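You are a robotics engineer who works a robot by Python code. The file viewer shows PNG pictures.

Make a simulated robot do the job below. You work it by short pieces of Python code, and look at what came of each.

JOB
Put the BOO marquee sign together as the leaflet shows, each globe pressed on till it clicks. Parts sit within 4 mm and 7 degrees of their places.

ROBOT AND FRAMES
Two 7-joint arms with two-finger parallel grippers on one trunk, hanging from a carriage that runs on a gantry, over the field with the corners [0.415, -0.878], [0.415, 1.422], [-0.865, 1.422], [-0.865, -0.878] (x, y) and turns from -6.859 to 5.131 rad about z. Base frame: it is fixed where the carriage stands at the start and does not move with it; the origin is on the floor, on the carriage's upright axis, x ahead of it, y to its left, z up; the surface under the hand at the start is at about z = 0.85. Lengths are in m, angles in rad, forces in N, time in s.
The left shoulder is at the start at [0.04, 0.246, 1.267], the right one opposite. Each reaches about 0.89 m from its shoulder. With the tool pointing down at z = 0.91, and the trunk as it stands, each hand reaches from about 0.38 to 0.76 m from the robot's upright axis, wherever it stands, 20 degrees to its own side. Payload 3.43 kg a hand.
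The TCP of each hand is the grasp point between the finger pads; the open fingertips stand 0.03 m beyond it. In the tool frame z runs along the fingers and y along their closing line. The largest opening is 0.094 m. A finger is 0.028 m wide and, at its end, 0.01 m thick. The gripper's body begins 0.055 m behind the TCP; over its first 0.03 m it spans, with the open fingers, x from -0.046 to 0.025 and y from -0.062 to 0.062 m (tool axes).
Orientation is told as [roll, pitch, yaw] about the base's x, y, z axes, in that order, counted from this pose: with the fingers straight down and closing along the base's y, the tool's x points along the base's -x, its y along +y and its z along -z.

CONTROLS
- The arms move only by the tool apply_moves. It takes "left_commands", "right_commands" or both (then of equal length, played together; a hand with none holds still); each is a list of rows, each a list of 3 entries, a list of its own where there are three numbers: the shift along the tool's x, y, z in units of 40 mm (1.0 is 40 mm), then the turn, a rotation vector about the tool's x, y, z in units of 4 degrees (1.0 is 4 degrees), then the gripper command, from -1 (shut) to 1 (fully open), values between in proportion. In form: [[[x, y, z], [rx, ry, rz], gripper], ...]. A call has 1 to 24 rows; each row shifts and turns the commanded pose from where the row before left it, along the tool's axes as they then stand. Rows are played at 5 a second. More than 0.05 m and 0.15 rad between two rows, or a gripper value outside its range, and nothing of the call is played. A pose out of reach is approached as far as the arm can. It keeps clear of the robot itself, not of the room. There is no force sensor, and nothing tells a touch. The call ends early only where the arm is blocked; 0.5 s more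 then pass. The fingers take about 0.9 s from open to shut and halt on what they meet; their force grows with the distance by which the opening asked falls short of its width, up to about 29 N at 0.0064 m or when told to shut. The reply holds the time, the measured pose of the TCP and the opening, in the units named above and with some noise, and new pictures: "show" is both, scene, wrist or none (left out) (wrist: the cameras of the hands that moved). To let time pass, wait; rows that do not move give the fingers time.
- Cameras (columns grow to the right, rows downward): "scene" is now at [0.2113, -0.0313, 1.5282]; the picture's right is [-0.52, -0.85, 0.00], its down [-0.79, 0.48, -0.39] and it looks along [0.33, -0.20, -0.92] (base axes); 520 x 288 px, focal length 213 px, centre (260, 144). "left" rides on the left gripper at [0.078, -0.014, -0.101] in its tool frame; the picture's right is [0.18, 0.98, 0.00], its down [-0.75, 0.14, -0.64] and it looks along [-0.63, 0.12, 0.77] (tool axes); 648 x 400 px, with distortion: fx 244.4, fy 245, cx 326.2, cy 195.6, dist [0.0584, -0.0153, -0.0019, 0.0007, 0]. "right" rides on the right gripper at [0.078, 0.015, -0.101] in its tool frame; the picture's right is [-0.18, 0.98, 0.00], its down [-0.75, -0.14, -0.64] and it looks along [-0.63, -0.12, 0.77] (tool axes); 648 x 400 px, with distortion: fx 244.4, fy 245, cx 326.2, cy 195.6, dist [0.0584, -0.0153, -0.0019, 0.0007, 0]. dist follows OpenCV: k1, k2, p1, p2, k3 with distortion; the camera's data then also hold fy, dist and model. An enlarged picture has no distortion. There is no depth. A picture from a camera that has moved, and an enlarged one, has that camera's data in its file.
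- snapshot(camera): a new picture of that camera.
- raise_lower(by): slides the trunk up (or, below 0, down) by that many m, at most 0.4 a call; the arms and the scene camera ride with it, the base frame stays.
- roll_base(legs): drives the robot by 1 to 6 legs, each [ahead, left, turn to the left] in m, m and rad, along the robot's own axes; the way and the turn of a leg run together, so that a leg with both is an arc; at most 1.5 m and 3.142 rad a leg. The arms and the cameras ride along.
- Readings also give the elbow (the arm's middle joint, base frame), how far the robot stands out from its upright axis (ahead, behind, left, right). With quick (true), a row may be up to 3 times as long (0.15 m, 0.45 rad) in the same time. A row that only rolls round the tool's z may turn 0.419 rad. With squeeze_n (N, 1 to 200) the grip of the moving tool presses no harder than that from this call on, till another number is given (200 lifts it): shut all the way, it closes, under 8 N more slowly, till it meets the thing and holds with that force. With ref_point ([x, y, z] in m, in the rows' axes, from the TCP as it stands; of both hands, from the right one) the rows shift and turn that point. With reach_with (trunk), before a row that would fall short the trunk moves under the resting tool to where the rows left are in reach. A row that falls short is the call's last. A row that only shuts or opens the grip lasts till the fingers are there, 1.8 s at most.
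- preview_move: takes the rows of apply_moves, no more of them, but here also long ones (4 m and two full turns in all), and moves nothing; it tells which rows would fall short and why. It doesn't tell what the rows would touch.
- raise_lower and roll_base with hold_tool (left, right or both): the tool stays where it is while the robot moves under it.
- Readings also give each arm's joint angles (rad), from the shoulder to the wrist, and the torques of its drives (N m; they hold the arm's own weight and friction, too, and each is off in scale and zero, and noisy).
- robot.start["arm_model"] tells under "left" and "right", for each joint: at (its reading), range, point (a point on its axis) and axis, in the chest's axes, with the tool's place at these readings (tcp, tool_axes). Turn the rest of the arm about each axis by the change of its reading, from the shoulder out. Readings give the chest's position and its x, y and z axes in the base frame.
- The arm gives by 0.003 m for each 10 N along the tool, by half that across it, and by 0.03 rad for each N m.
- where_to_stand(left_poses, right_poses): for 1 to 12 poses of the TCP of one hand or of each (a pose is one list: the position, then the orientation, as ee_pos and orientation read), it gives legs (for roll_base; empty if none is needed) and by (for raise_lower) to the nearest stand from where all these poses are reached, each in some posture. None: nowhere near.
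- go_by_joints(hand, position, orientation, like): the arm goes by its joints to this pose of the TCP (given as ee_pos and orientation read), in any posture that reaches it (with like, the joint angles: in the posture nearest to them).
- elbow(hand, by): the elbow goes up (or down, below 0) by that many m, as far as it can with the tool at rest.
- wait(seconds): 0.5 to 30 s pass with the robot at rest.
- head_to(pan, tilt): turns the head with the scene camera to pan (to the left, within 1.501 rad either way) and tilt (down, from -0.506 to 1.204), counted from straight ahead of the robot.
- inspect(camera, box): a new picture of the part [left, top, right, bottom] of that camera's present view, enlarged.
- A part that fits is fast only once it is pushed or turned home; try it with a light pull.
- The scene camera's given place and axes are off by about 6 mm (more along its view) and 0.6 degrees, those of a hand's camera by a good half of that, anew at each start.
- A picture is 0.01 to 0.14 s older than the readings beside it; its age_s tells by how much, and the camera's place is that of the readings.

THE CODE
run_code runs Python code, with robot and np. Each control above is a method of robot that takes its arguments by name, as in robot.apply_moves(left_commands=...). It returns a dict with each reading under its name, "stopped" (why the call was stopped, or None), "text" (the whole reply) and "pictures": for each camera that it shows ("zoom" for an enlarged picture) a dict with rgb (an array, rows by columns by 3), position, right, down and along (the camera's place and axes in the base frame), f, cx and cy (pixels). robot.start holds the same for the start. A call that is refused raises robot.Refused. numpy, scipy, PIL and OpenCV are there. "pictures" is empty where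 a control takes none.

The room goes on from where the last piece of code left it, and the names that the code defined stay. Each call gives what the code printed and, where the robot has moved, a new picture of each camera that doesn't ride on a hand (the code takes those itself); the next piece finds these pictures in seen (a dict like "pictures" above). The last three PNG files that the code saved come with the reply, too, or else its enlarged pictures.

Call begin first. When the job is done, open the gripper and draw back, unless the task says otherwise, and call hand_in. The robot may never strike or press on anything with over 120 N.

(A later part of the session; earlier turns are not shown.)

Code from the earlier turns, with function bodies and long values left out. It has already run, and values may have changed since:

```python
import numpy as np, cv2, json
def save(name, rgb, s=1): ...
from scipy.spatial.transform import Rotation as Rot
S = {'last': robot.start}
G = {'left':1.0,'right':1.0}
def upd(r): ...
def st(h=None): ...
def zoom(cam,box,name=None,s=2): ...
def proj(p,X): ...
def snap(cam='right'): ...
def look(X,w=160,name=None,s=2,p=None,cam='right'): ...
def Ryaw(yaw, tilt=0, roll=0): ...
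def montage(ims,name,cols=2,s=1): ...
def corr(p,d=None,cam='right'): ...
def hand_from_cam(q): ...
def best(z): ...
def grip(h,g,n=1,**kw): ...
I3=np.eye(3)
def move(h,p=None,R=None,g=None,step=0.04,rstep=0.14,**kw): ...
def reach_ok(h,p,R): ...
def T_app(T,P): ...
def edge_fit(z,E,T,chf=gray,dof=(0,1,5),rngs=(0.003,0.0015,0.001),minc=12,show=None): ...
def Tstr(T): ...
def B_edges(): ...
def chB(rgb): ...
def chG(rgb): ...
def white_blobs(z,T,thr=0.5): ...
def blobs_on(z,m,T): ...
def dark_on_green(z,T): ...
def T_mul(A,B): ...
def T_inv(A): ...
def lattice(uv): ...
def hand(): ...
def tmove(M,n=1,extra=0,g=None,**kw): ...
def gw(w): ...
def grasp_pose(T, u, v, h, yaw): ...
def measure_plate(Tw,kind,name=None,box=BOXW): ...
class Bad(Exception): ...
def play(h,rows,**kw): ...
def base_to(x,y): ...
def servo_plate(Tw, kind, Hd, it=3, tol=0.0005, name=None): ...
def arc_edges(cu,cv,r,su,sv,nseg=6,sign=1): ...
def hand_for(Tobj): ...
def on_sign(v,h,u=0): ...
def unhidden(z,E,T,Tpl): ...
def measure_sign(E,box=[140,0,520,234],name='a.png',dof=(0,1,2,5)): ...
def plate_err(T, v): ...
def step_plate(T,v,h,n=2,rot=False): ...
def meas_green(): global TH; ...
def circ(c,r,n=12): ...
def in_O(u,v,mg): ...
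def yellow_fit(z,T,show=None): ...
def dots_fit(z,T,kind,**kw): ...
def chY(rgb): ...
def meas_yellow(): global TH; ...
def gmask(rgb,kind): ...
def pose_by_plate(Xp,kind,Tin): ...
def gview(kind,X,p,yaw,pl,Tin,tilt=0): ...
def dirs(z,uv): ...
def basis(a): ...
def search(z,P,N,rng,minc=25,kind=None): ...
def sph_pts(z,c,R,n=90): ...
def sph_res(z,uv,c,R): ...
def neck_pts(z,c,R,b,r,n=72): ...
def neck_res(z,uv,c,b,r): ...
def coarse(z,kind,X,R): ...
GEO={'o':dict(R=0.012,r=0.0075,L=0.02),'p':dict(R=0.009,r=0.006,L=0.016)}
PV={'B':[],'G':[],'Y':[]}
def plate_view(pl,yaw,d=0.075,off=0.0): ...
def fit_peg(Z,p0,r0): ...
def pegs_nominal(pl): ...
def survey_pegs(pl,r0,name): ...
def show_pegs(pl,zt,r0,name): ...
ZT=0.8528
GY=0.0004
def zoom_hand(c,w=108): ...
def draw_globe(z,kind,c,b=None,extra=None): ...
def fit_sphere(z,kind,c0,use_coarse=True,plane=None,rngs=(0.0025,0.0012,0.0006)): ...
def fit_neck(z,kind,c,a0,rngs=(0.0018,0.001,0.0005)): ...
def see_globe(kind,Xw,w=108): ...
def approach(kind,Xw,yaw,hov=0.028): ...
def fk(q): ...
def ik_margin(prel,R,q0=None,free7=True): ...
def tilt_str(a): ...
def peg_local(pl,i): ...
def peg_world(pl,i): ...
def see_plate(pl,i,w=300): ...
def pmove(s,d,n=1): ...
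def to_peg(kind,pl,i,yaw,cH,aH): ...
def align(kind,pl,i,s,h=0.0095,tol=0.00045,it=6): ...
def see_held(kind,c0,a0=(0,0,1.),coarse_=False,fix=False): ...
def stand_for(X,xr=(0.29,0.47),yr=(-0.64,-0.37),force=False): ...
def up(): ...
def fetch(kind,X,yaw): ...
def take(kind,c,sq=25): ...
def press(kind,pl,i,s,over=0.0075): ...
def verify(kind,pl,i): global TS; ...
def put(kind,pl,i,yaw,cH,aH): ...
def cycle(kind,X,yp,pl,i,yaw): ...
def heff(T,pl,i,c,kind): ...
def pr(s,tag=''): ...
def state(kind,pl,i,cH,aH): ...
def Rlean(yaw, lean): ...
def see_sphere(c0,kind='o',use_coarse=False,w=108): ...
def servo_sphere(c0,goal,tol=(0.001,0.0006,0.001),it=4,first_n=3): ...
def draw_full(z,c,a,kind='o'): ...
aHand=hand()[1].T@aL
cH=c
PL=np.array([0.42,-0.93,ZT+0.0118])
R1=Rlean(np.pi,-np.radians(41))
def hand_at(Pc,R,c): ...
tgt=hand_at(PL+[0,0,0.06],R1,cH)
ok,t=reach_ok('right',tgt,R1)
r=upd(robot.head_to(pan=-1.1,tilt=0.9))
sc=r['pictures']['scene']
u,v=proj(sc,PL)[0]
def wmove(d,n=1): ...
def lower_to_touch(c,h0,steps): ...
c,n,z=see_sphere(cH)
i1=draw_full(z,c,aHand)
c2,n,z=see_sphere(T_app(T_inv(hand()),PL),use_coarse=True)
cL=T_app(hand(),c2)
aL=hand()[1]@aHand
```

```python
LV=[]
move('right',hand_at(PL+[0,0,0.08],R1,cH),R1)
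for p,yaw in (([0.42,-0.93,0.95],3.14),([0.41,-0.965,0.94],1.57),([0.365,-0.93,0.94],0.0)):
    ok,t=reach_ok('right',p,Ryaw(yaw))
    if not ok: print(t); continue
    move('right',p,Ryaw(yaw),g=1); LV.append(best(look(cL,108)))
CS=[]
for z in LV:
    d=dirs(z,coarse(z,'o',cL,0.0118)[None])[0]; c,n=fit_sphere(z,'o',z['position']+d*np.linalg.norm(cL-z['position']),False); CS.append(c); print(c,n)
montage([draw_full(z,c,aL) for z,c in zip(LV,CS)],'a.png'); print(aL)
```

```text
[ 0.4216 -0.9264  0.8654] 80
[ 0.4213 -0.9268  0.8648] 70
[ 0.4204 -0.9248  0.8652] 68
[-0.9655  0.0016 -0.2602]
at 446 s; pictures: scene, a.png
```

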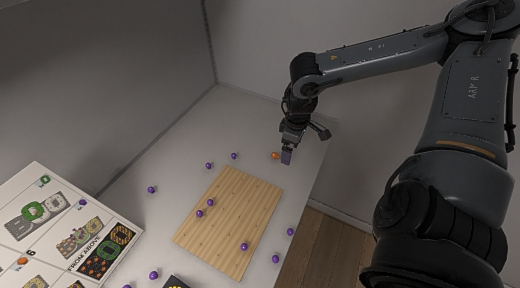

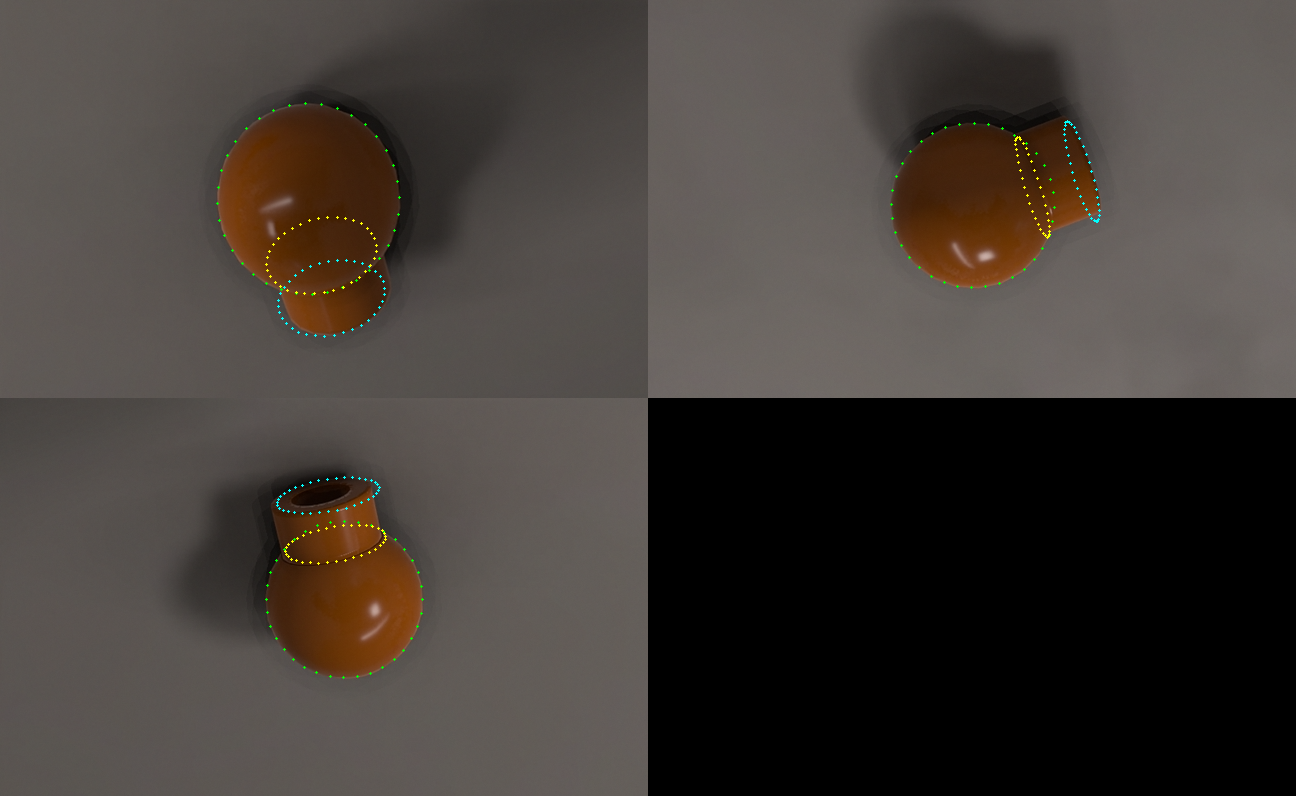

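```python
cL=np.mean(CS,0); aL=np.array([-0.964,-0.052,-0.26]); aL/=np.linalg.norm(aL)
move('right',[0.42,-0.93,0.97],Ryaw(np.pi))
base_to(0.10,-0.43); st('right')
Rz=Rot.from_rotvec([0,0,0.054]).as_matrix()
R2=Rz@Rlean(np.pi,np.radians(33)); goal=np.array([0.003,GY,0.0245])
tgt=hand_at(cL,R2,goal+[0,0,0.03]); ok,t=reach_ok('right',tgt,R2); print(t); print(reach_ok('right',hand_at(cL,R2,goal),R2))
assert ok
move('right',tgt+[0,0,0.02],R2,g=gw(0.04),rstep=0.1); move('right',tgt,R2); st('right')
c,n,z=see_sphere(T_app(T_inv(hand()),cL)); print(c,n,T_app(hand(),c))
save('a.png',draw_full(z,c,hand()[1].T@aL))
```

```text
right [ 0.4449 -0.9308  0.9707] [ 0.    -0.003  3.138] w 0.0937 q [-0.138, 2.189, -0.25, 2.068, -0.923, 0.354, -0.991] elb [0.1929, -0.9585, 1.3833]
t 452.8 base [0.0966, -0.429, 0.002] chest [0.0978, -0.4304, 1.1987]
every row is in reach
(True, 'every row is in reach')
right [ 0.4485 -0.9251  0.9138] [ 0.    -0.575 -3.089] w 0.0395 q [-0.908, 2.438, 0.134, 1.649, -1.157, 0.747, -1.161] elb [0.3625, -0.893, 1.3348]
t 455.8 base [0.0968, -0.429, 0.002] chest [0.0981, -0.4305, 1.1985]
[0.0083 0.0002 0.0541] 90 [ 0.4261 -0.9264  0.8639]
at 456 s; pictures: scene, a.png
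```

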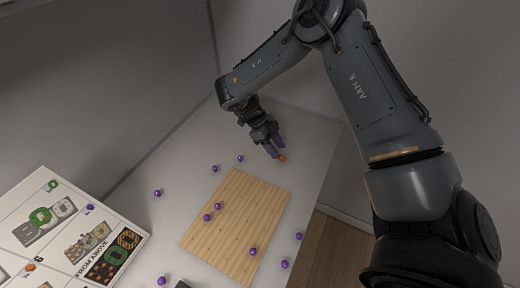

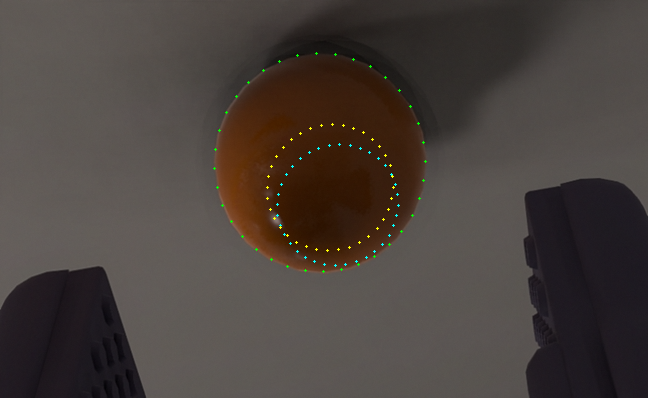

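```python
print(T_app(hand_from_cam(corr(snap())),c))
move('right',hand()[0]+[0,0,0.04],R2)
move('right',[0.42,-0.965,0.95],Ryaw(1.57),g=1)
z=best(look(cL,108)); d=dirs(z,coarse(z,'o',cL,0.0118)[None])[0]; c,n=fit_sphere(z,'o',z['position']+d*np.linalg.norm(cL-z['position']),False); print(c,n)
i1=draw_full(z,c,aL)
upd(robot.wait(seconds=10))
z=best(look(cL,108)); c2,n=fit_sphere(z,'o',c,False); print(c2,n)
montage([i1,draw_full(z,c2,aL)],'a.png')
```

```text
[ 0.4228 -0.9257  0.8637]
[ 0.421  -0.9267  0.8656] 72
[ 0.4209 -0.9266  0.8653] 74
at 470 s; pictures: scene, a.png
```

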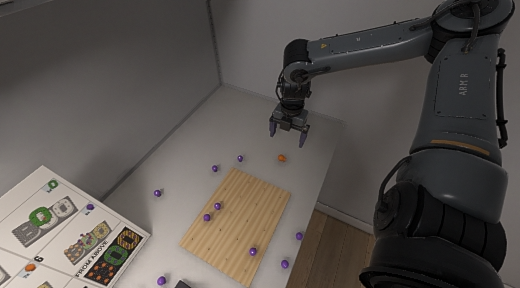

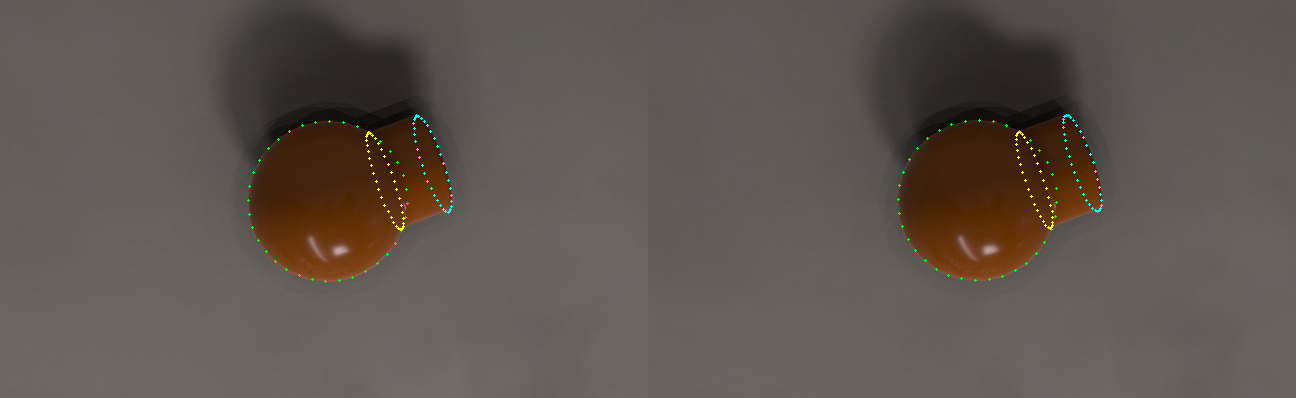

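```python
tgt=hand_at(cL,R2,goal+[0,0,0.03])
move('right',tgt+[0,0,0.03],R2,g=gw(0.04),rstep=0.12); move('right',tgt,R2)
c,n,z=see_sphere(T_app(T_inv(hand()),cL),use_coarse=True); print(c,n,T_app(hand(),c))
c=servo_sphere(c,goal+[0,0,0.008],tol=(0.002,0.002,0.002),it=1)
c=servo_sphere(c,goal,tol=(0.001,0.0006,0.001),first_n=2)
print(T_app(hand(),c), S['last']['right_joint torques'])
```

```text
[0.0072 0.0013 0.0548] 90 [ 0.4244 -0.9263  0.8634]
  sphere err [-0.56 -0.1   0.7 ] 87
  sphere err [ 1.38  0.74 -0.76] 87
  sphere err [ 0.96 -0.11 -0.52] 90
[ 0.4229 -0.926   0.8628] [17.11, 7.86, 3.65, -2.81, -1.04, 0.23, 0.08]
at 476 s; pictures: scene, a.png
```

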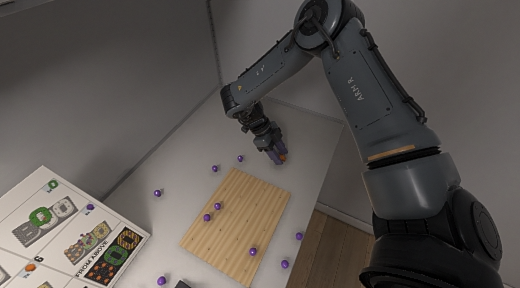

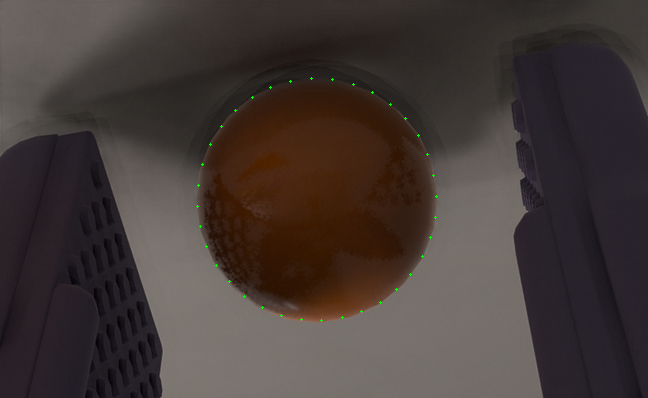

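```python
tmove((np.array([0.0008,0,-0.0004]),I3)); c,n,z=see_sphere(c); print(c*1000,n)
aHand=hand()[1].T@aL; print(aHand)
grip('right',-1,1,squeeze_n=4); grip('right',-1,2,squeeze_n=16)
wmove([0,0,0.03],n=3)
z=zoom_hand(c); c[1]=GY; c,n=fit_sphere(z,'o',c,False,plane=(c,np.array([1.,0,0]),8000)); print(c*1000,n,S['last']['right_gripper_width']); cH=c
i1=draw_full(z,c,aHand)
ang=np.arctan2(-aHand[0],aHand[2]); print(np.degrees(ang))
R3=Rlean(np.pi,-ang); print(R3@aHand)
PU=np.array([0.44,-0.94,ZT+0.0168])
tgt=hand_at(PU+[0,0,0.05],R3,cH); ok,t=reach_ok('right',tgt,R3); print(t); assert ok
move('right',hand_at(PU+[0,0,0.06],Ryaw(np.pi),cH),Ryaw(np.pi),rstep=0.1)
move('right',tgt,R3,rstep=0.1)
move('right',hand_at(PU+[0,0,0.008],R3,cH),R3,step=0.02); st('right')
z=zoom_hand(cH); montage([i1,draw_full(z,cH,aHand)],'a.png')
sc=snap('scene'); u,v=proj(sc,PU)[0]; zoom('scene',[u-44,v-34,u+44,v+15],'b.png')
```

```text
[ 2.4116 -0.0758 24.9549] 85
[-0.6674  0.0024  0.7447]
[ 2.4115  0.3906 25.8984] 64 0.0221
41.86609479707049
[-0.     -0.0024 -1.    ]
every row is in reach
right [ 0.4191 -0.94    0.8932] [-0.002  0.726  3.14 ] w 0.0221 q [0.579, 2.07, -1.447, 2.286, 0.038, -0.218, -1.522] elb [0.0636, -0.9866, 1.313]
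t 484.4 base [0.0968, -0.429, 0.002] chest [0.0985, -0.4291, 1.1982]
at 484 s; pictures: scene, a.png, b.png
```

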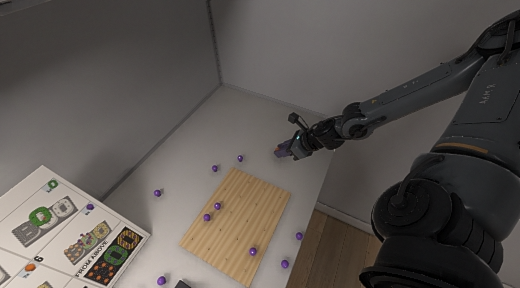

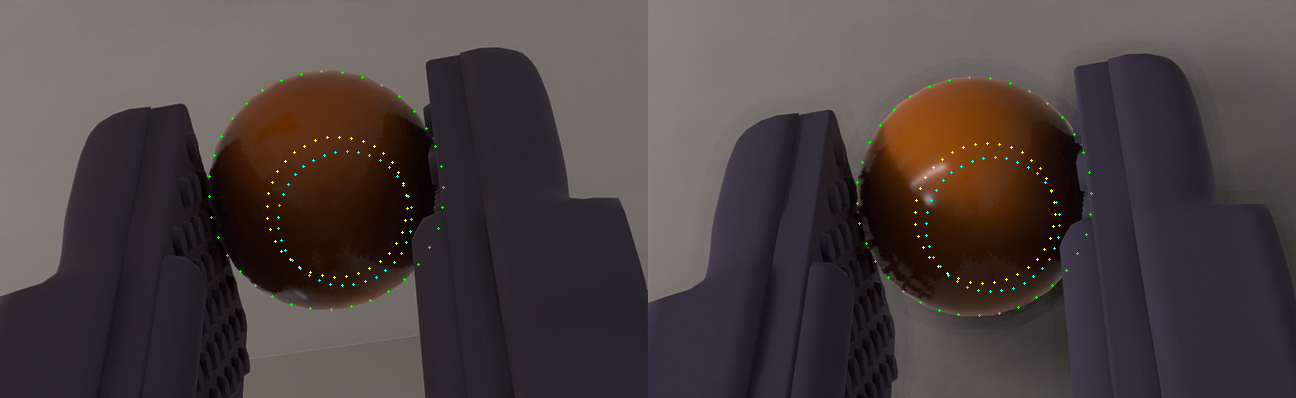

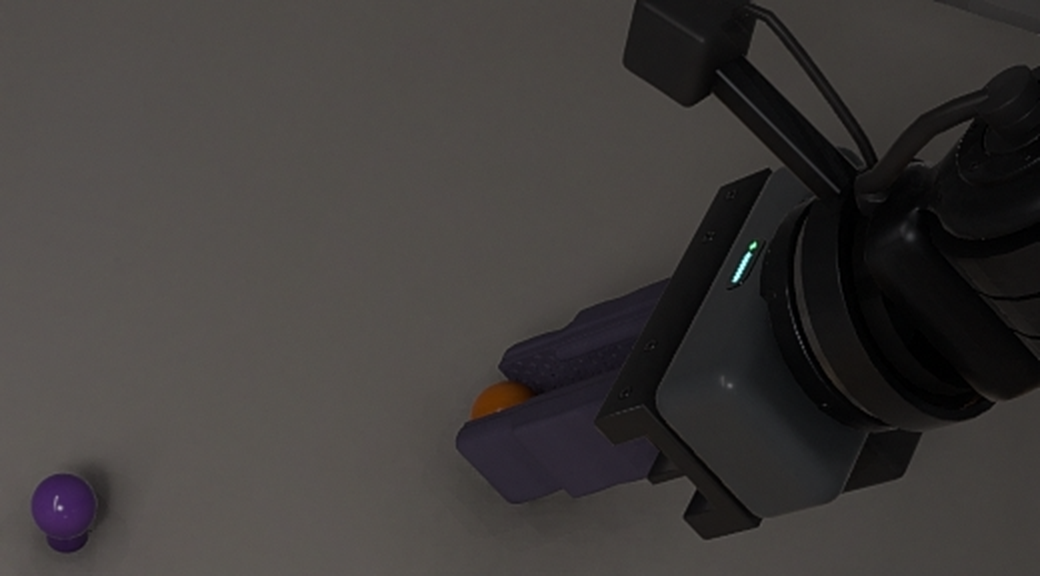

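```python
print((T_app(hand(),cH)[2]-PU[2])*1000)
lower_to_touch(cH,PU[2],[0.004,0.002,0.001,0.001,0.001])
```

```text
5.83266061814669
cum 4.0  height by reading 1.4, by camera 3.2 [ 2.3 14.1  6.6  0.8  1.3 -0.   0.1]
cum 6.0  height by reading 1.4, by camera 2.9 [ 2.4 13.9  6.4  0.9  1.3 -0.1  0.1]
cum 7.0  height by reading 1.0, by camera 0.7 [ 2.3 14.   6.4  0.8  1.3 -0.   0.1]
cum 8.0  height by reading 0.3, by camera -0.1 [ 2.  13.8  6.1  0.9  1.1 -0.1  0.1]
cum 9.0  height by reading 0.3, by camera -0.2 [ 1.6 13.4  5.4  0.5  0.8 -0.1  0.1]
at 492 s; pictures: scene
```

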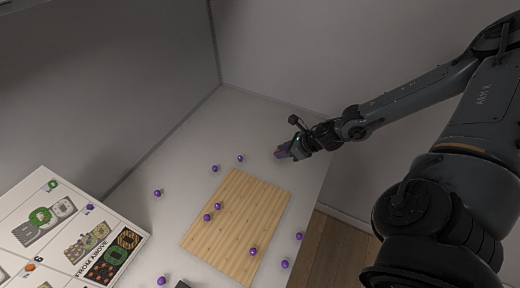

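```python
wmove([0,0,0.001])
grip('right',-1,2,squeeze_n=1)
grip('right',gw(0.034),2,squeeze_n=25); upd(robot.wait(seconds=1.0))
c,n,z=see_sphere(cH); print(c,n); i1=draw_full(z,c,aHand)
wmove([-0.01,0,0.04],n=3)
move('right',[0.44,-0.94,0.96],Ryaw(np.pi),g=gw(0.04))
c,a,q,z=see_globe('o',PU); PU2=T_app(hand(),c); print(PU2,hand()[1]@a,q)
montage([i1,draw_globe(z,'o',c,c+GEO['o']['L']*a)],'a.png')
```

```text
[0.0028 0.0014 0.0249] 81
[ 0.4424 -0.9421  0.8715] [-0.  0. -1.] (90, 0)
at 498 s; pictures: scene, a.png
```

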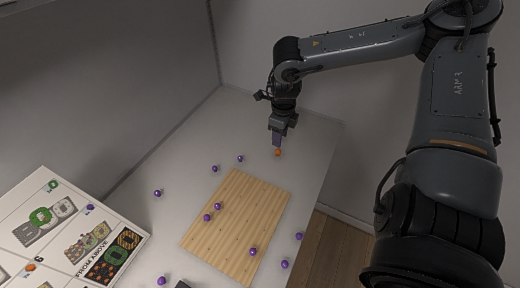

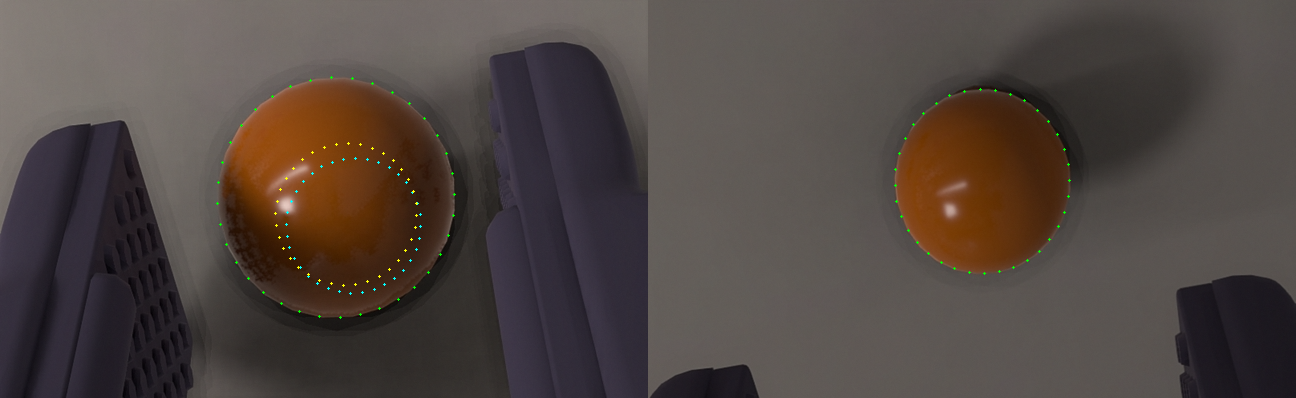

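```python
cycle('o',[0.4424,-0.9421,0.8696],np.pi,'B',6,np.pi)
```

```text
globe at [ 440.7 -941.2  869.9] axis [-0.  0. -1.] (89, 26)
globe at [ 442.1 -942.3  870.3] axis [-0.01  0.02 -1.  ] (89, 29) in hand [ 0.74  1.01 43.74]
 pre-grip err [-0.67 -0.09 -0.05] tilt(deg) -1.1 0.3 (83, 41)
 lifted [-0.67  0.45 21.31] tilt(deg) -1.4 0.4 (60, 39) 0.0217
base [0.0437, 0.2111, -0.004]
 hover neck [ 1.   2.5 21. ] ctr [1.  2.6] heff 20.09 cz 21.3 tilt(deg) -0.1 0.6 (40, 0.04) (59, 38)
 align neck [-1.4 -0.3  9.4] ctr [-1.3 -0.1] heff 11.35 cz 21.4 tilt(deg) -0.4 0.7 (35, 0.05) (55, 32)
 align neck [-1.4 -0.4  9.7] ctr [-1.2 -0.2] heff 11.49 cz 21.4 tilt(deg) -0.5 0.7 (35, 0.06) (55, 32)
 align neck [-0.  -0.7  9.6] ctr [ 0.1 -0.5] heff 9.35 cz 21.4 tilt(deg) -0.2 0.9 (34, 0.05) (53, 37)
 align neck [ 0.  -0.8  9.7] ctr [ 0.1 -0.6] heff 9.48 cz 21.3 tilt(deg) -0.2 0.8 (33, 0.04) (51, 39)
 align neck [0.5 0.3 9.1] ctr [0.6 0.5] heff 8.36 cz 21.3 tilt(deg) -0.1 0.8 (36, 0.04) (53, 42)
 align neck [0.4 0.1 9. ] ctr [0.4 0.4] heff 8.51 cz 21.3 tilt(deg) -0.1 0.8 (35, 0.05) (52, 42)
 down neck [ 0.5 -0.6  4. ] ctr [ 0.6 -0.4] heff 2.92 cz 21.4 tilt(deg) -0.2 0.8 (34, 0.06) (54, 44)
 down neck [ 0.4 -0.6  2.3] ctr [ 0.5 -0.4] heff 1.49 cz 21.4 tilt(deg) -0.3 0.8 (32, 0.06) (53, 43)
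 pressed neck [ 0.  -0.6  0.6] ctr [ 0.3 -0.5] heff -0.01 cz 21.4 tilt(deg) -0.8 0.9 (30, 0.05) (55, 42)
   torque change -5.0
 pulled neck [-0.1 -0.1  0.6] ctr [-0. -0.] heff 0.68 cz 22.7 tilt(deg) -0.3 0.2 (32, 0.05) (61, 42)
   torque change 1.7 width 0.0233
 seated: centre off [ 0.16 -0.09  0.74] tilt(deg) -0.7 -0.3 69 32 | sign [ 415.19 -302.71  886.52] rpy(deg) [-0.1  -0.05 -1.3 ]
LOCKED B 6
at 523 s; pictures: scene, a.png
```

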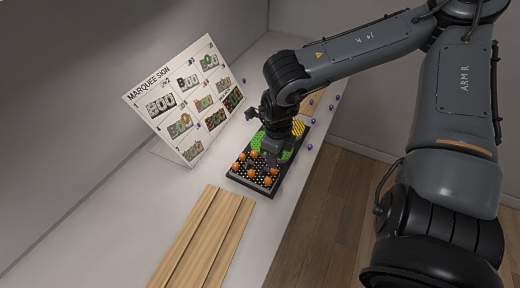

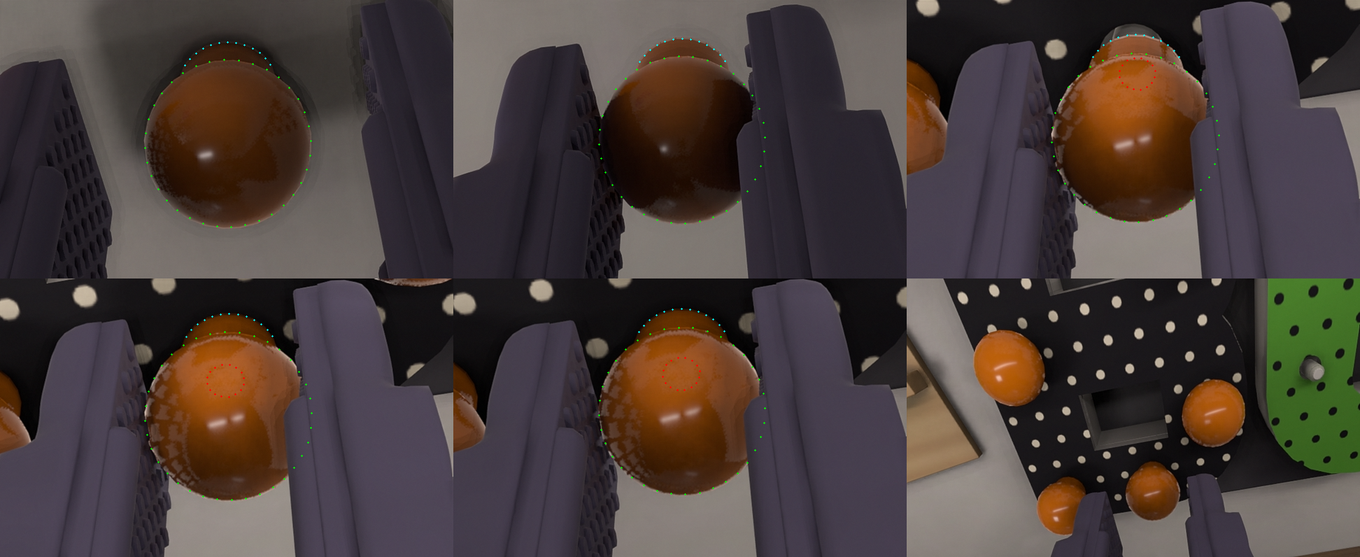

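```python
G['right']=1.0
stand_for([0.41,-0.36,0.9],yr=(-0.55,-0.45),force=True)
PV['G']=[];PV['Y']=[]
for pl,yaw in (('G',3.14),('Y',3.14),('Y',1.57),('G',1.57),('G',0),('Y',0)): plate_view(pl,yaw,d=0.095,off=-0.005)
show_pegs('G',0.007,0.0018,'a.png'); show_pegs('Y',0.007,0.0018,'b.png')
r=upd(robot.head_to(pan=-0.7,tilt=1.0))
```

```text
base [0.0461, 0.1517, 0.0]
G (64, 0.06) [ 415.74 -303.17  891.49] rpy(deg) [ 0.05  0.01 -1.58]
Y (633, 707, 0.099) [ 412.8  -415.03  891.5 ] rpy(deg) [ 0.16 -0.12 -1.02]
Y (673, 707, 0.095) [ 411.14 -415.09  890.83] rpy(deg) [ 0.1   0.09 -0.96]
G (68, 0.06) [ 415.37 -302.93  891.98] rpy(deg) [ 0.1  -0.07 -1.67]
G (60, 0.06) [ 415.31 -302.36  891.85] rpy(deg) [-0.04  0.   -1.55]
Y (618, 707, 0.098) [ 412.49 -413.08  890.45] rpy(deg) [-0.14 -0.04 -1.  ]
at 537 s; pictures: scene, a.png, b.png
```

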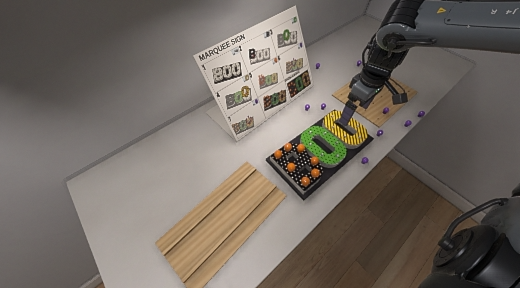

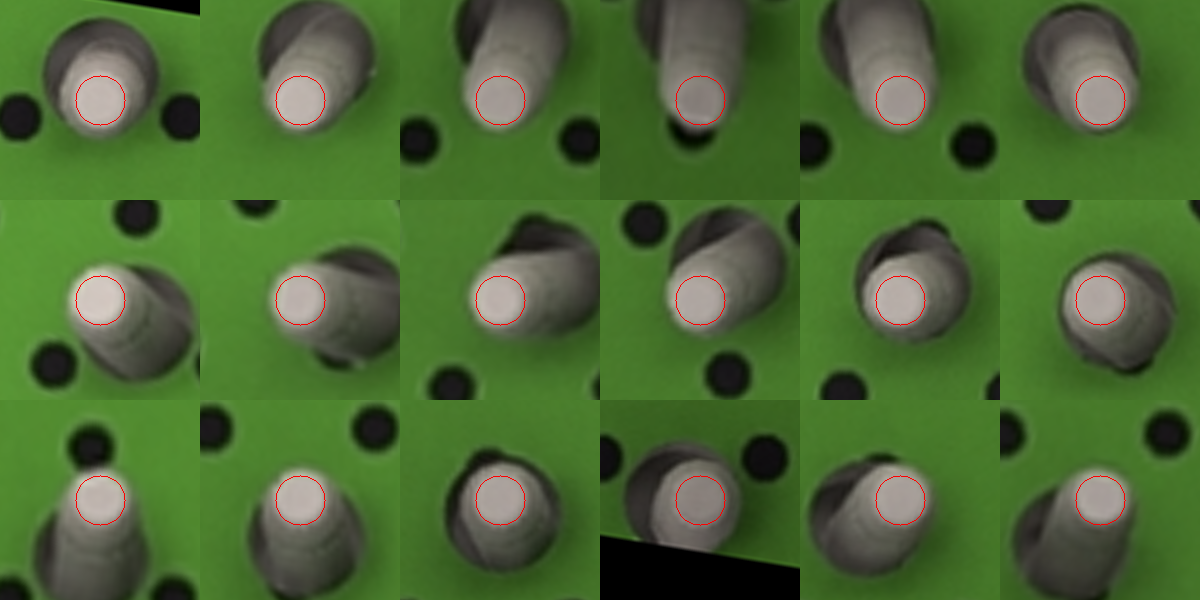

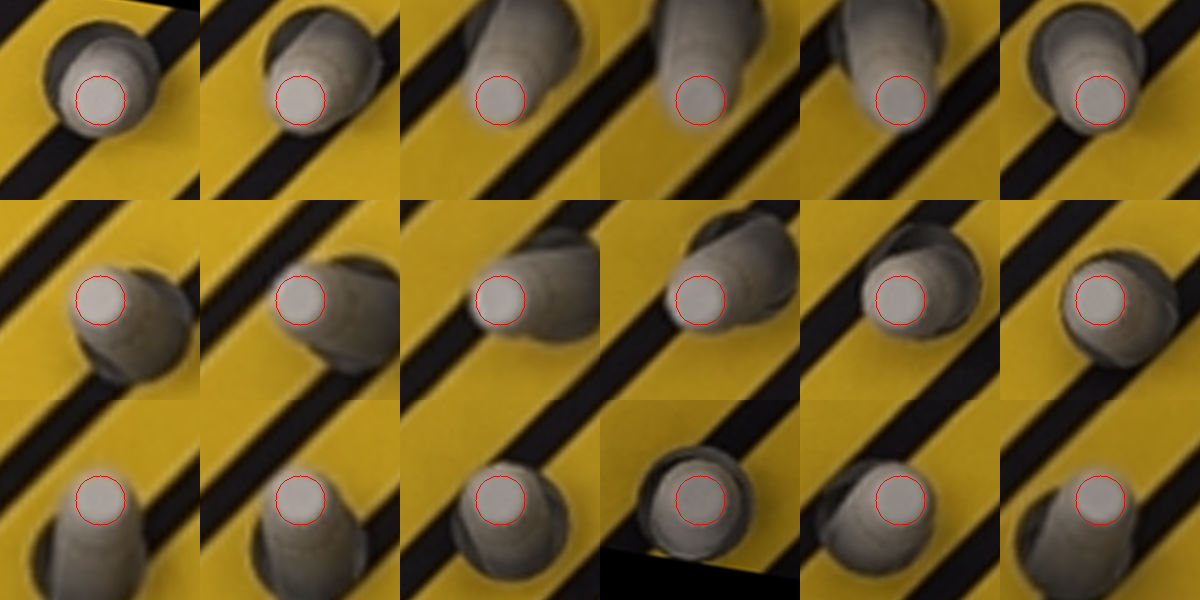

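```python
cH,aH=fetch('p',[0.5362,-0.454,0.868],0.0)
s=to_peg('p','G',0,0.0,cH,aH)
s=align('p','G',0,s,tol=0.0005)
montage(S['pick_ims']+[s['im'],s['zp']['rgb']],'a.png')
```

```text
base [0.0918, 0.1479, -0.008]
globe at [ 535.  -454.8  868.1] axis [ 0.01  0.   -1.  ] (90, 36)
globe at [ 534.7 -453.2  868.7] axis [ 0.02  0.01 -1.  ] (90, 39) in hand [ 0.48  0.37 44.29]
 pre-grip err [-0.03 -0.94  0.97] tilt(deg) -1.1 0.4 (74, 50)
 pre-grip err [-0.34 -0.01  0.18] tilt(deg) -1.2 0.3 (75, 50)
 lifted [-0.34  0.36 21.59] tilt(deg) -1.2 0.6 (55, 47) 0.0177
 hover neck [ 0.9 -1.6 20.8] ctr [ 1.  -1.8] heff 22.68 cz 21.6 tilt(deg) 0.4 0.8 (37, 0.05) (57, 47)
 align neck [ 1.3 -0.4 10.5] ctr [ 1.3 -0.6] heff 12.59 cz 21.6 tilt(deg) 0.2 0.8 (34, 0.04) (49, 46)
 align neck [ 1.2 -0.3  8.8] ctr [ 1.2 -0.6] heff 10.78 cz 21.5 tilt(deg) 0.4 0.9 (34, 0.03) (44, 48)
 align neck [-1.3 -0.   8.6] ctr [-1.3 -0.3] heff 6.77 cz 21.5 tilt(deg) 0.5 1.1 (33, 0.05) (47, 51)
 align neck [-0.5  0.8  9.7] ctr [-0.5  0.5] heff 8.85 cz 21.5 tilt(deg) 0.4 0.9 (32, 0.05) (45, 48)
 align neck [0.3 0.2 9.6] ctr [0.3 0. ] heff 10.02 cz 21.5 tilt(deg) 0.4 0.9 (33, 0.04) (46, 47)
at 552 s; pictures: scene, a.png
```

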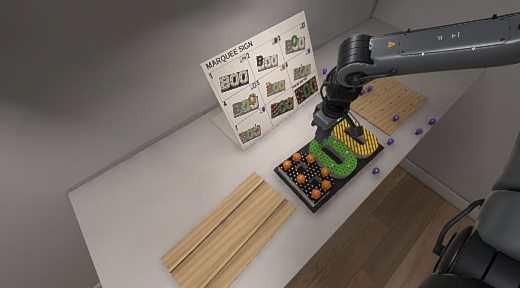

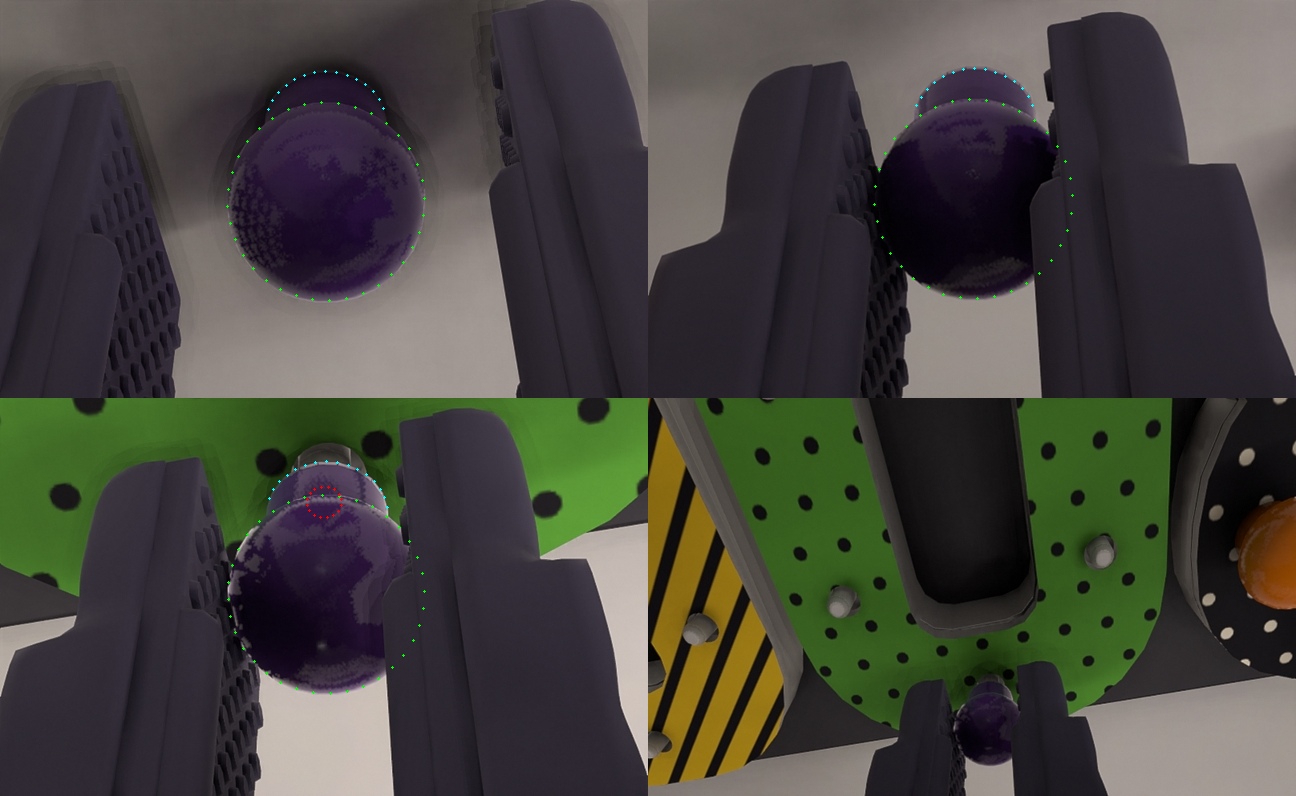

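```python
press('p','G',0,s)
```

```text
down neck [0.2 0.3 4.6] ctr [0.2 0. ] heff 4.93 cz 21.5 tilt(deg) 0.4 1.0 (33, 0.05) (56, 53)
 down neck [0.2 0.6 1.4] ctr [0.1 0.3] heff 1.57 cz 21.6 tilt(deg) 0.1 1.0 (33, 0.04) (59, 52)
 pressed neck [0.3 0.1 0.7] ctr [ 0.4 -0.1] heff 1.23 cz 21.6 tilt(deg) 0.3 0.5 (32, 0.04) (58, 52)
   torque change -4.2
 pulled neck [-0.   0.1  0.5] ctr [ 0.1 -0.1] heff 0.63 cz 23.7 tilt(deg) 0.4 0.2 (33, 0.05) (57, 52)
   torque change 2.1 width 0.0196
 seated: centre off [-0.71  0.17  2.02] tilt(deg) 0.8 -0.0 86 42 | sign [ 414.34 -301.53  886.62] rpy(deg) [-0.02 -0.01 -1.31]
LOCKED G 0
at 561 s; pictures: scene, a.png
```

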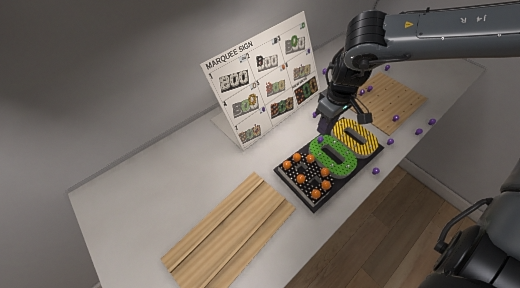

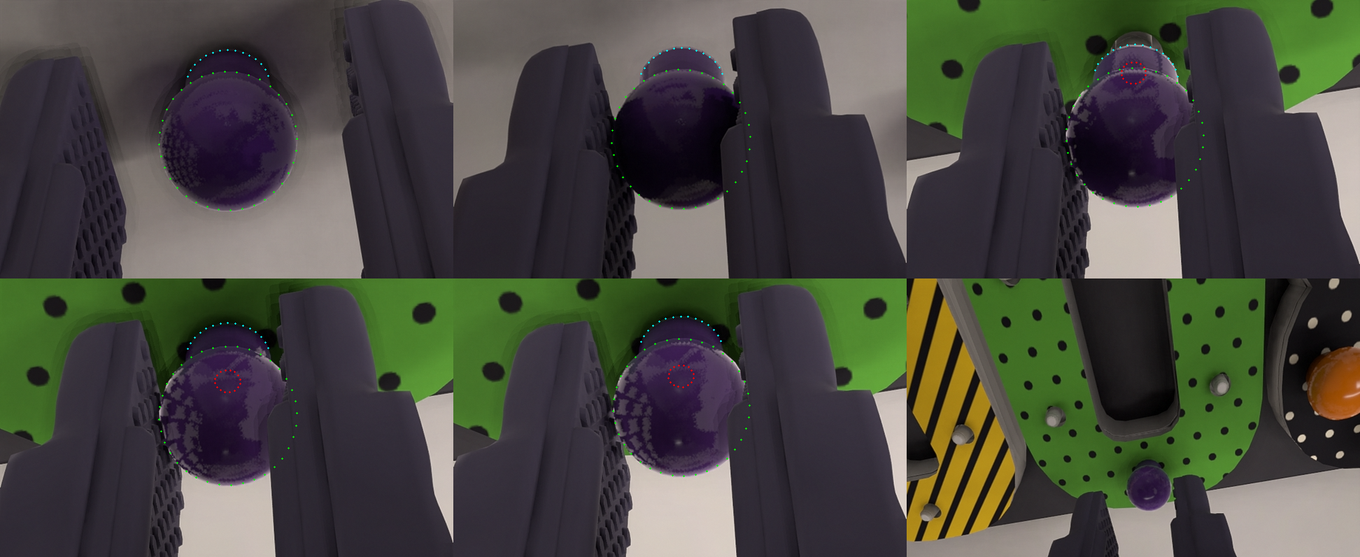

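```python
cycle('p',[0.5693,-0.4041,0.868],0.0,'G',1,0.0)
```

```text
base [0.1215, 0.1441, -0.006]
globe at [ 572.3 -404.2  869.5] axis [ 0.01  0.   -1.  ] (88, 39)
globe at [ 572.5 -404.2  869.8] axis [ 0.03  0.   -1.  ] (90, 35) in hand [ 0.45 -0.84 43.68]
 pre-grip err [ 0.41 -0.02  1.35] tilt(deg) -1.5 0.2 (72, 43)
 lifted [ 0.41  0.39 22.26] tilt(deg) -1.6 0.0 (52, 47) 0.0178
 hover neck [ 1.4  2.9 18.4] ctr [1.5 2.7] heff 20.07 cz 22.0 tilt(deg) 0.5 0.3 (37, 0.05) (56, 49)
 align neck [ 0.5 -1.3 10.1] ctr [ 0.7 -1.5] heff 11.54 cz 21.9 tilt(deg) 0.7 0.5 (31, 0.05) (51, 48)
 align neck [-0.4 -0.7 10.1] ctr [-0.1 -1. ] heff 10.22 cz 21.9 tilt(deg) 0.8 0.7 (31, 0.05) (52, 51)
 align neck [-0.3  0.8 10.1] ctr [-0.1  0.5] heff 9.85 cz 21.9 tilt(deg) 0.8 0.7 (34, 0.04) (50, 47)
 align neck [-1.1 -0.1 10. ] ctr [-0.9 -0.3] heff 8.72 cz 21.9 tilt(deg) 0.8 0.7 (31, 0.06) (51, 49)
 align neck [ 0.2  0.1 10. ] ctr [ 0.5 -0.1] heff 10.76 cz 21.9 tilt(deg) 0.7 0.6 (34, 0.05) (49, 46)
 down neck [-0.2  0.4  4.3] ctr [-0.   0.2] heff 4.20 cz 22.0 tilt(deg) 0.4 0.7 (34, 0.06) (43, 52)
 down neck [-0.1  0.5  2.1] ctr [0.  0.3] heff 2.09 cz 22.0 tilt(deg) 0.3 0.7 (34, 0.04) (47, 52)
 pressed neck [0.2 0.4 0.6] ctr [0.3 0.1] heff 1.12 cz 21.5 tilt(deg) 0.2 0.8 (33, 0.07) (44, 52)
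   torque change -4.3
 pulled neck [-0.3  0.2  1.2] ctr [-0.2  0.1] heff 0.91 cz 22.4 tilt(deg) 0.2 0.1 (29, 0.07) (58, 52)
   torque change 2.1 width 0.0194
 seated: centre off [-0.61  0.21  2.04] tilt(deg) 0.4 0.1 85 42 | sign [ 413.86 -303.09  887.08] rpy(deg) [-0.02 -0.04 -1.34]
LOCKED G 1
at 584 s; pictures: scene, a.png
```

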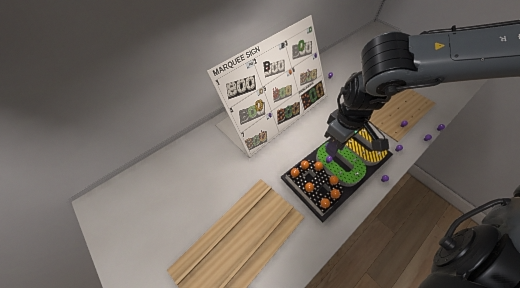

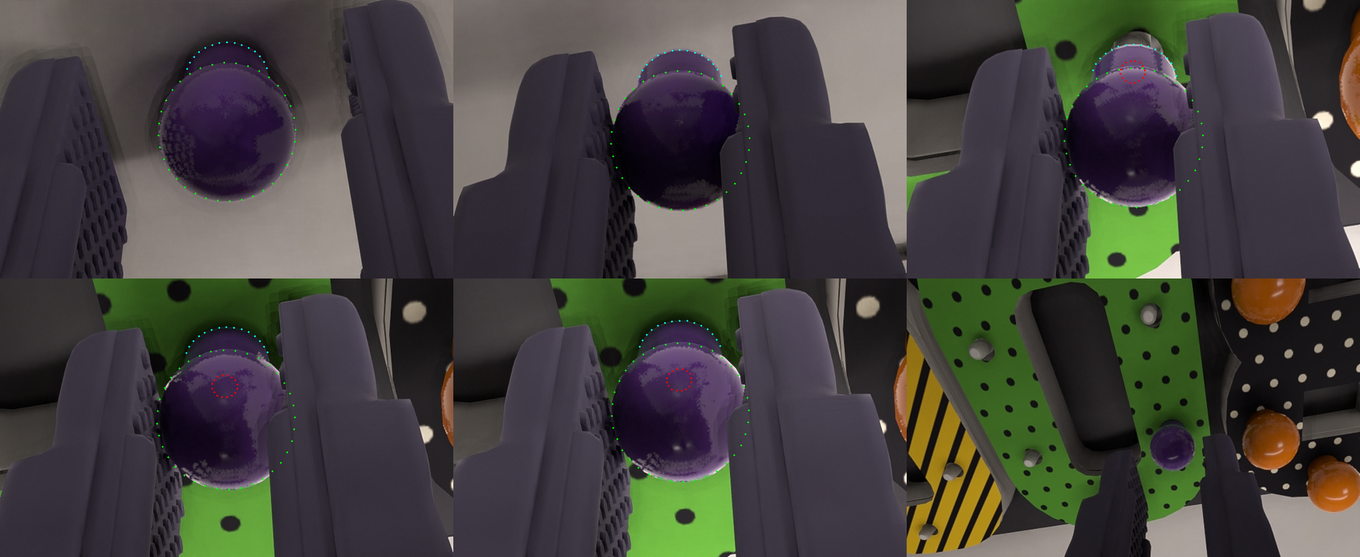

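```python
cycle('p',[0.292,-0.372,0.868],0.0,'G',5,0.0)
```

```text
base [-0.0262, 0.1504, -0.009]
globe at [ 293.  -373.4  868.9] axis [ 0.  0. -1.] (90, 38)
globe at [ 292.5 -372.1  866.3] axis [ 0.02  0.   -1.  ] (88, 38) in hand [ 1.05  0.21 44.45]
 pre-grip err [-1.54 -0.87 -0.39] tilt(deg) 0.0 -0.2 (71, 43)
 pre-grip err [-0.09  0.48  0.4 ] tilt(deg) -0.2 0.0 (71, 43)
 lifted [-0.09  0.39 21.56] tilt(deg) -0.5 -0.2 (51, 48) 0.0178
 hover neck [ 0.7 -0.2 21.6] ctr [ 1.  -0.3] heff 23.32 cz 21.6 tilt(deg) 0.9 0.4 (29, 0.05) (52, 46)
 align neck [-0.4  0.2 10.4] ctr [0.  0.1] heff 10.43 cz 21.5 tilt(deg) 1.2 0.4 (27, 0.04) (57, 47)
 down neck [-0.3  0.4  4.8] ctr [0.  0.3] heff 4.77 cz 21.5 tilt(deg) 1.2 0.4 (27, 0.04) (53, 54)
 down neck [-0.4  0.4  0.8] ctr [-0.2  0.3] heff 0.44 cz 21.6 tilt(deg) 0.8 0.4 (26, 0.05) (47, 54)
 pressed neck [-0.1  0.1  0.6] ctr [0.2 0. ] heff 0.86 cz 21.6 tilt(deg) 0.8 0.4 (27, 0.05) (47, 54)
   torque change -6.3
 pulled neck [-0.3  0.2  1.1] ctr [-0.2  0.2] heff 0.70 cz 22.3 tilt(deg) 0.3 -0.0 (27, 0.04) (66, 52)
   torque change 2.3 width 0.0195
 seated: centre off [-0.89  0.3   2.45] tilt(deg) 1.1 0.1 85 42 | sign [ 413.54 -301.69  887.01] rpy(deg) [-0.13 -0.02 -1.17]
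LOCKED G 5
at 607 s; pictures: scene, a.png
```

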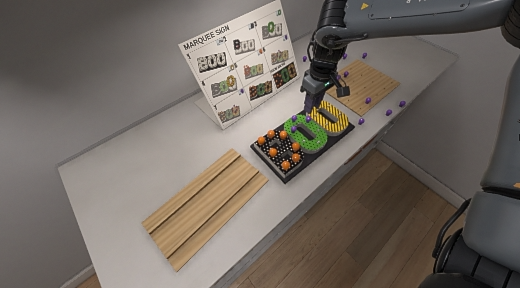

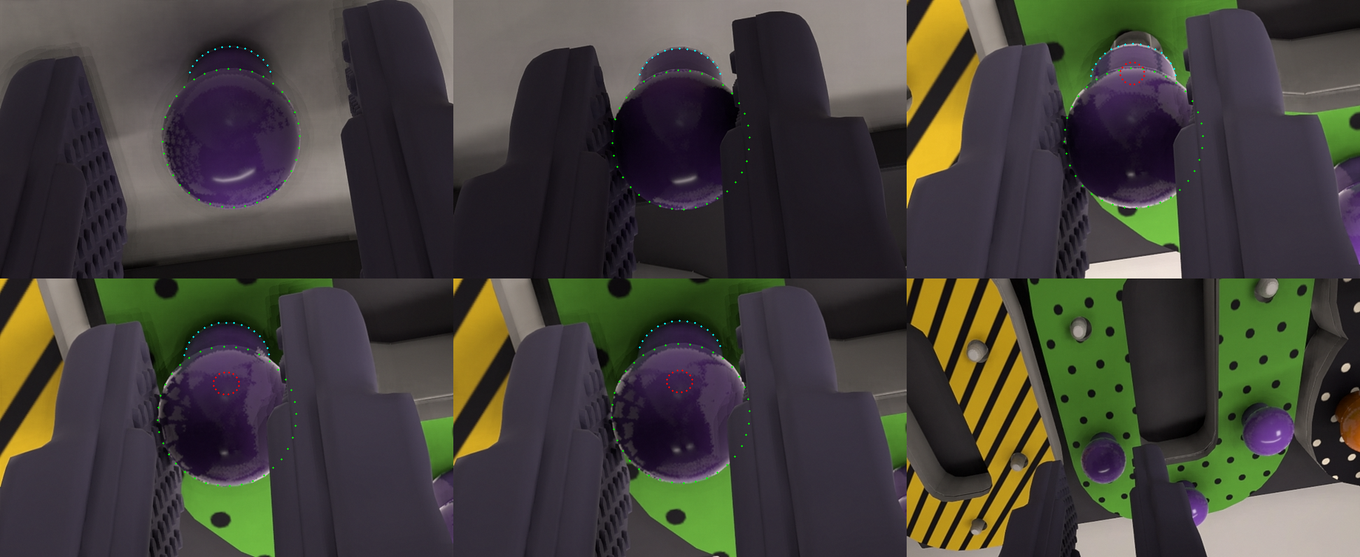

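```python
cycle('p',[0.322,-0.5076,0.868],np.pi/2,'G',2,np.pi)
```

```text
base [-0.0261, 0.0878, -0.0]
globe at [ 323.5 -507.9  868.2] axis [ 0.01  0.01 -1.  ] (90, 37)
globe at [ 323.2 -509.3  867.3] axis [ 0.    0.02 -1.  ] (90, 36) in hand [ 1.45  1.03 43.07]
 pre-grip err [ 0.53 -0.21  0.17] tilt(deg) -0.9 0.2 (82, 48)
 lifted [ 0.53  0.37 21.27] tilt(deg) -0.2 0.7 (51, 49) 0.018
base [-0.0219, 0.1437, -0.012]
 hover neck [-1.5  1.7 21.2] ctr [-1.8  2. ] heff 24.61 cz 21.3 tilt(deg) 0.7 1.4 (28, 0.05) (47, 53)
 align neck [ 0.2 -0.6  8.8] ctr [-0.1 -0.3] heff 8.80 cz 21.4 tilt(deg) 0.5 0.9 (27, 0.05) (48, 46)
 down neck [-0.  -0.7  4.9] ctr [-0.1 -0.6] heff 4.94 cz 21.6 tilt(deg) -0.0 0.8 (28, 0.06) (55, 45)
 down neck [-0.4 -0.5  0.7] ctr [-0.3 -0.4] heff 1.01 cz 21.7 tilt(deg) -0.9 0.5 (28, 0.04) (57, 50)
 pressed neck [-0.3 -0.2  0.5] ctr [ 0.1 -0.1] heff 0.28 cz 21.7 tilt(deg) -1.8 0.4 (27, 0.04) (58, 48)
   torque change -6.3
 pulled neck [-0.4 -0.   0.1] ctr [-0.2  0. ] heff 0.39 cz 22.9 tilt(deg) -1.2 0.1 (29, 0.07) (66, 50)
   torque change 2.0 width 0.0195
 seated: centre off [ 0.72 -0.19  1.98] tilt(deg) -1.0 0.1 84 40 | sign [ 415.9  -302.77  886.85] rpy(deg) [ 0.05  0.06 -1.29]
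LOCKED G 2
at 635 s; pictures: scene, a.png
```

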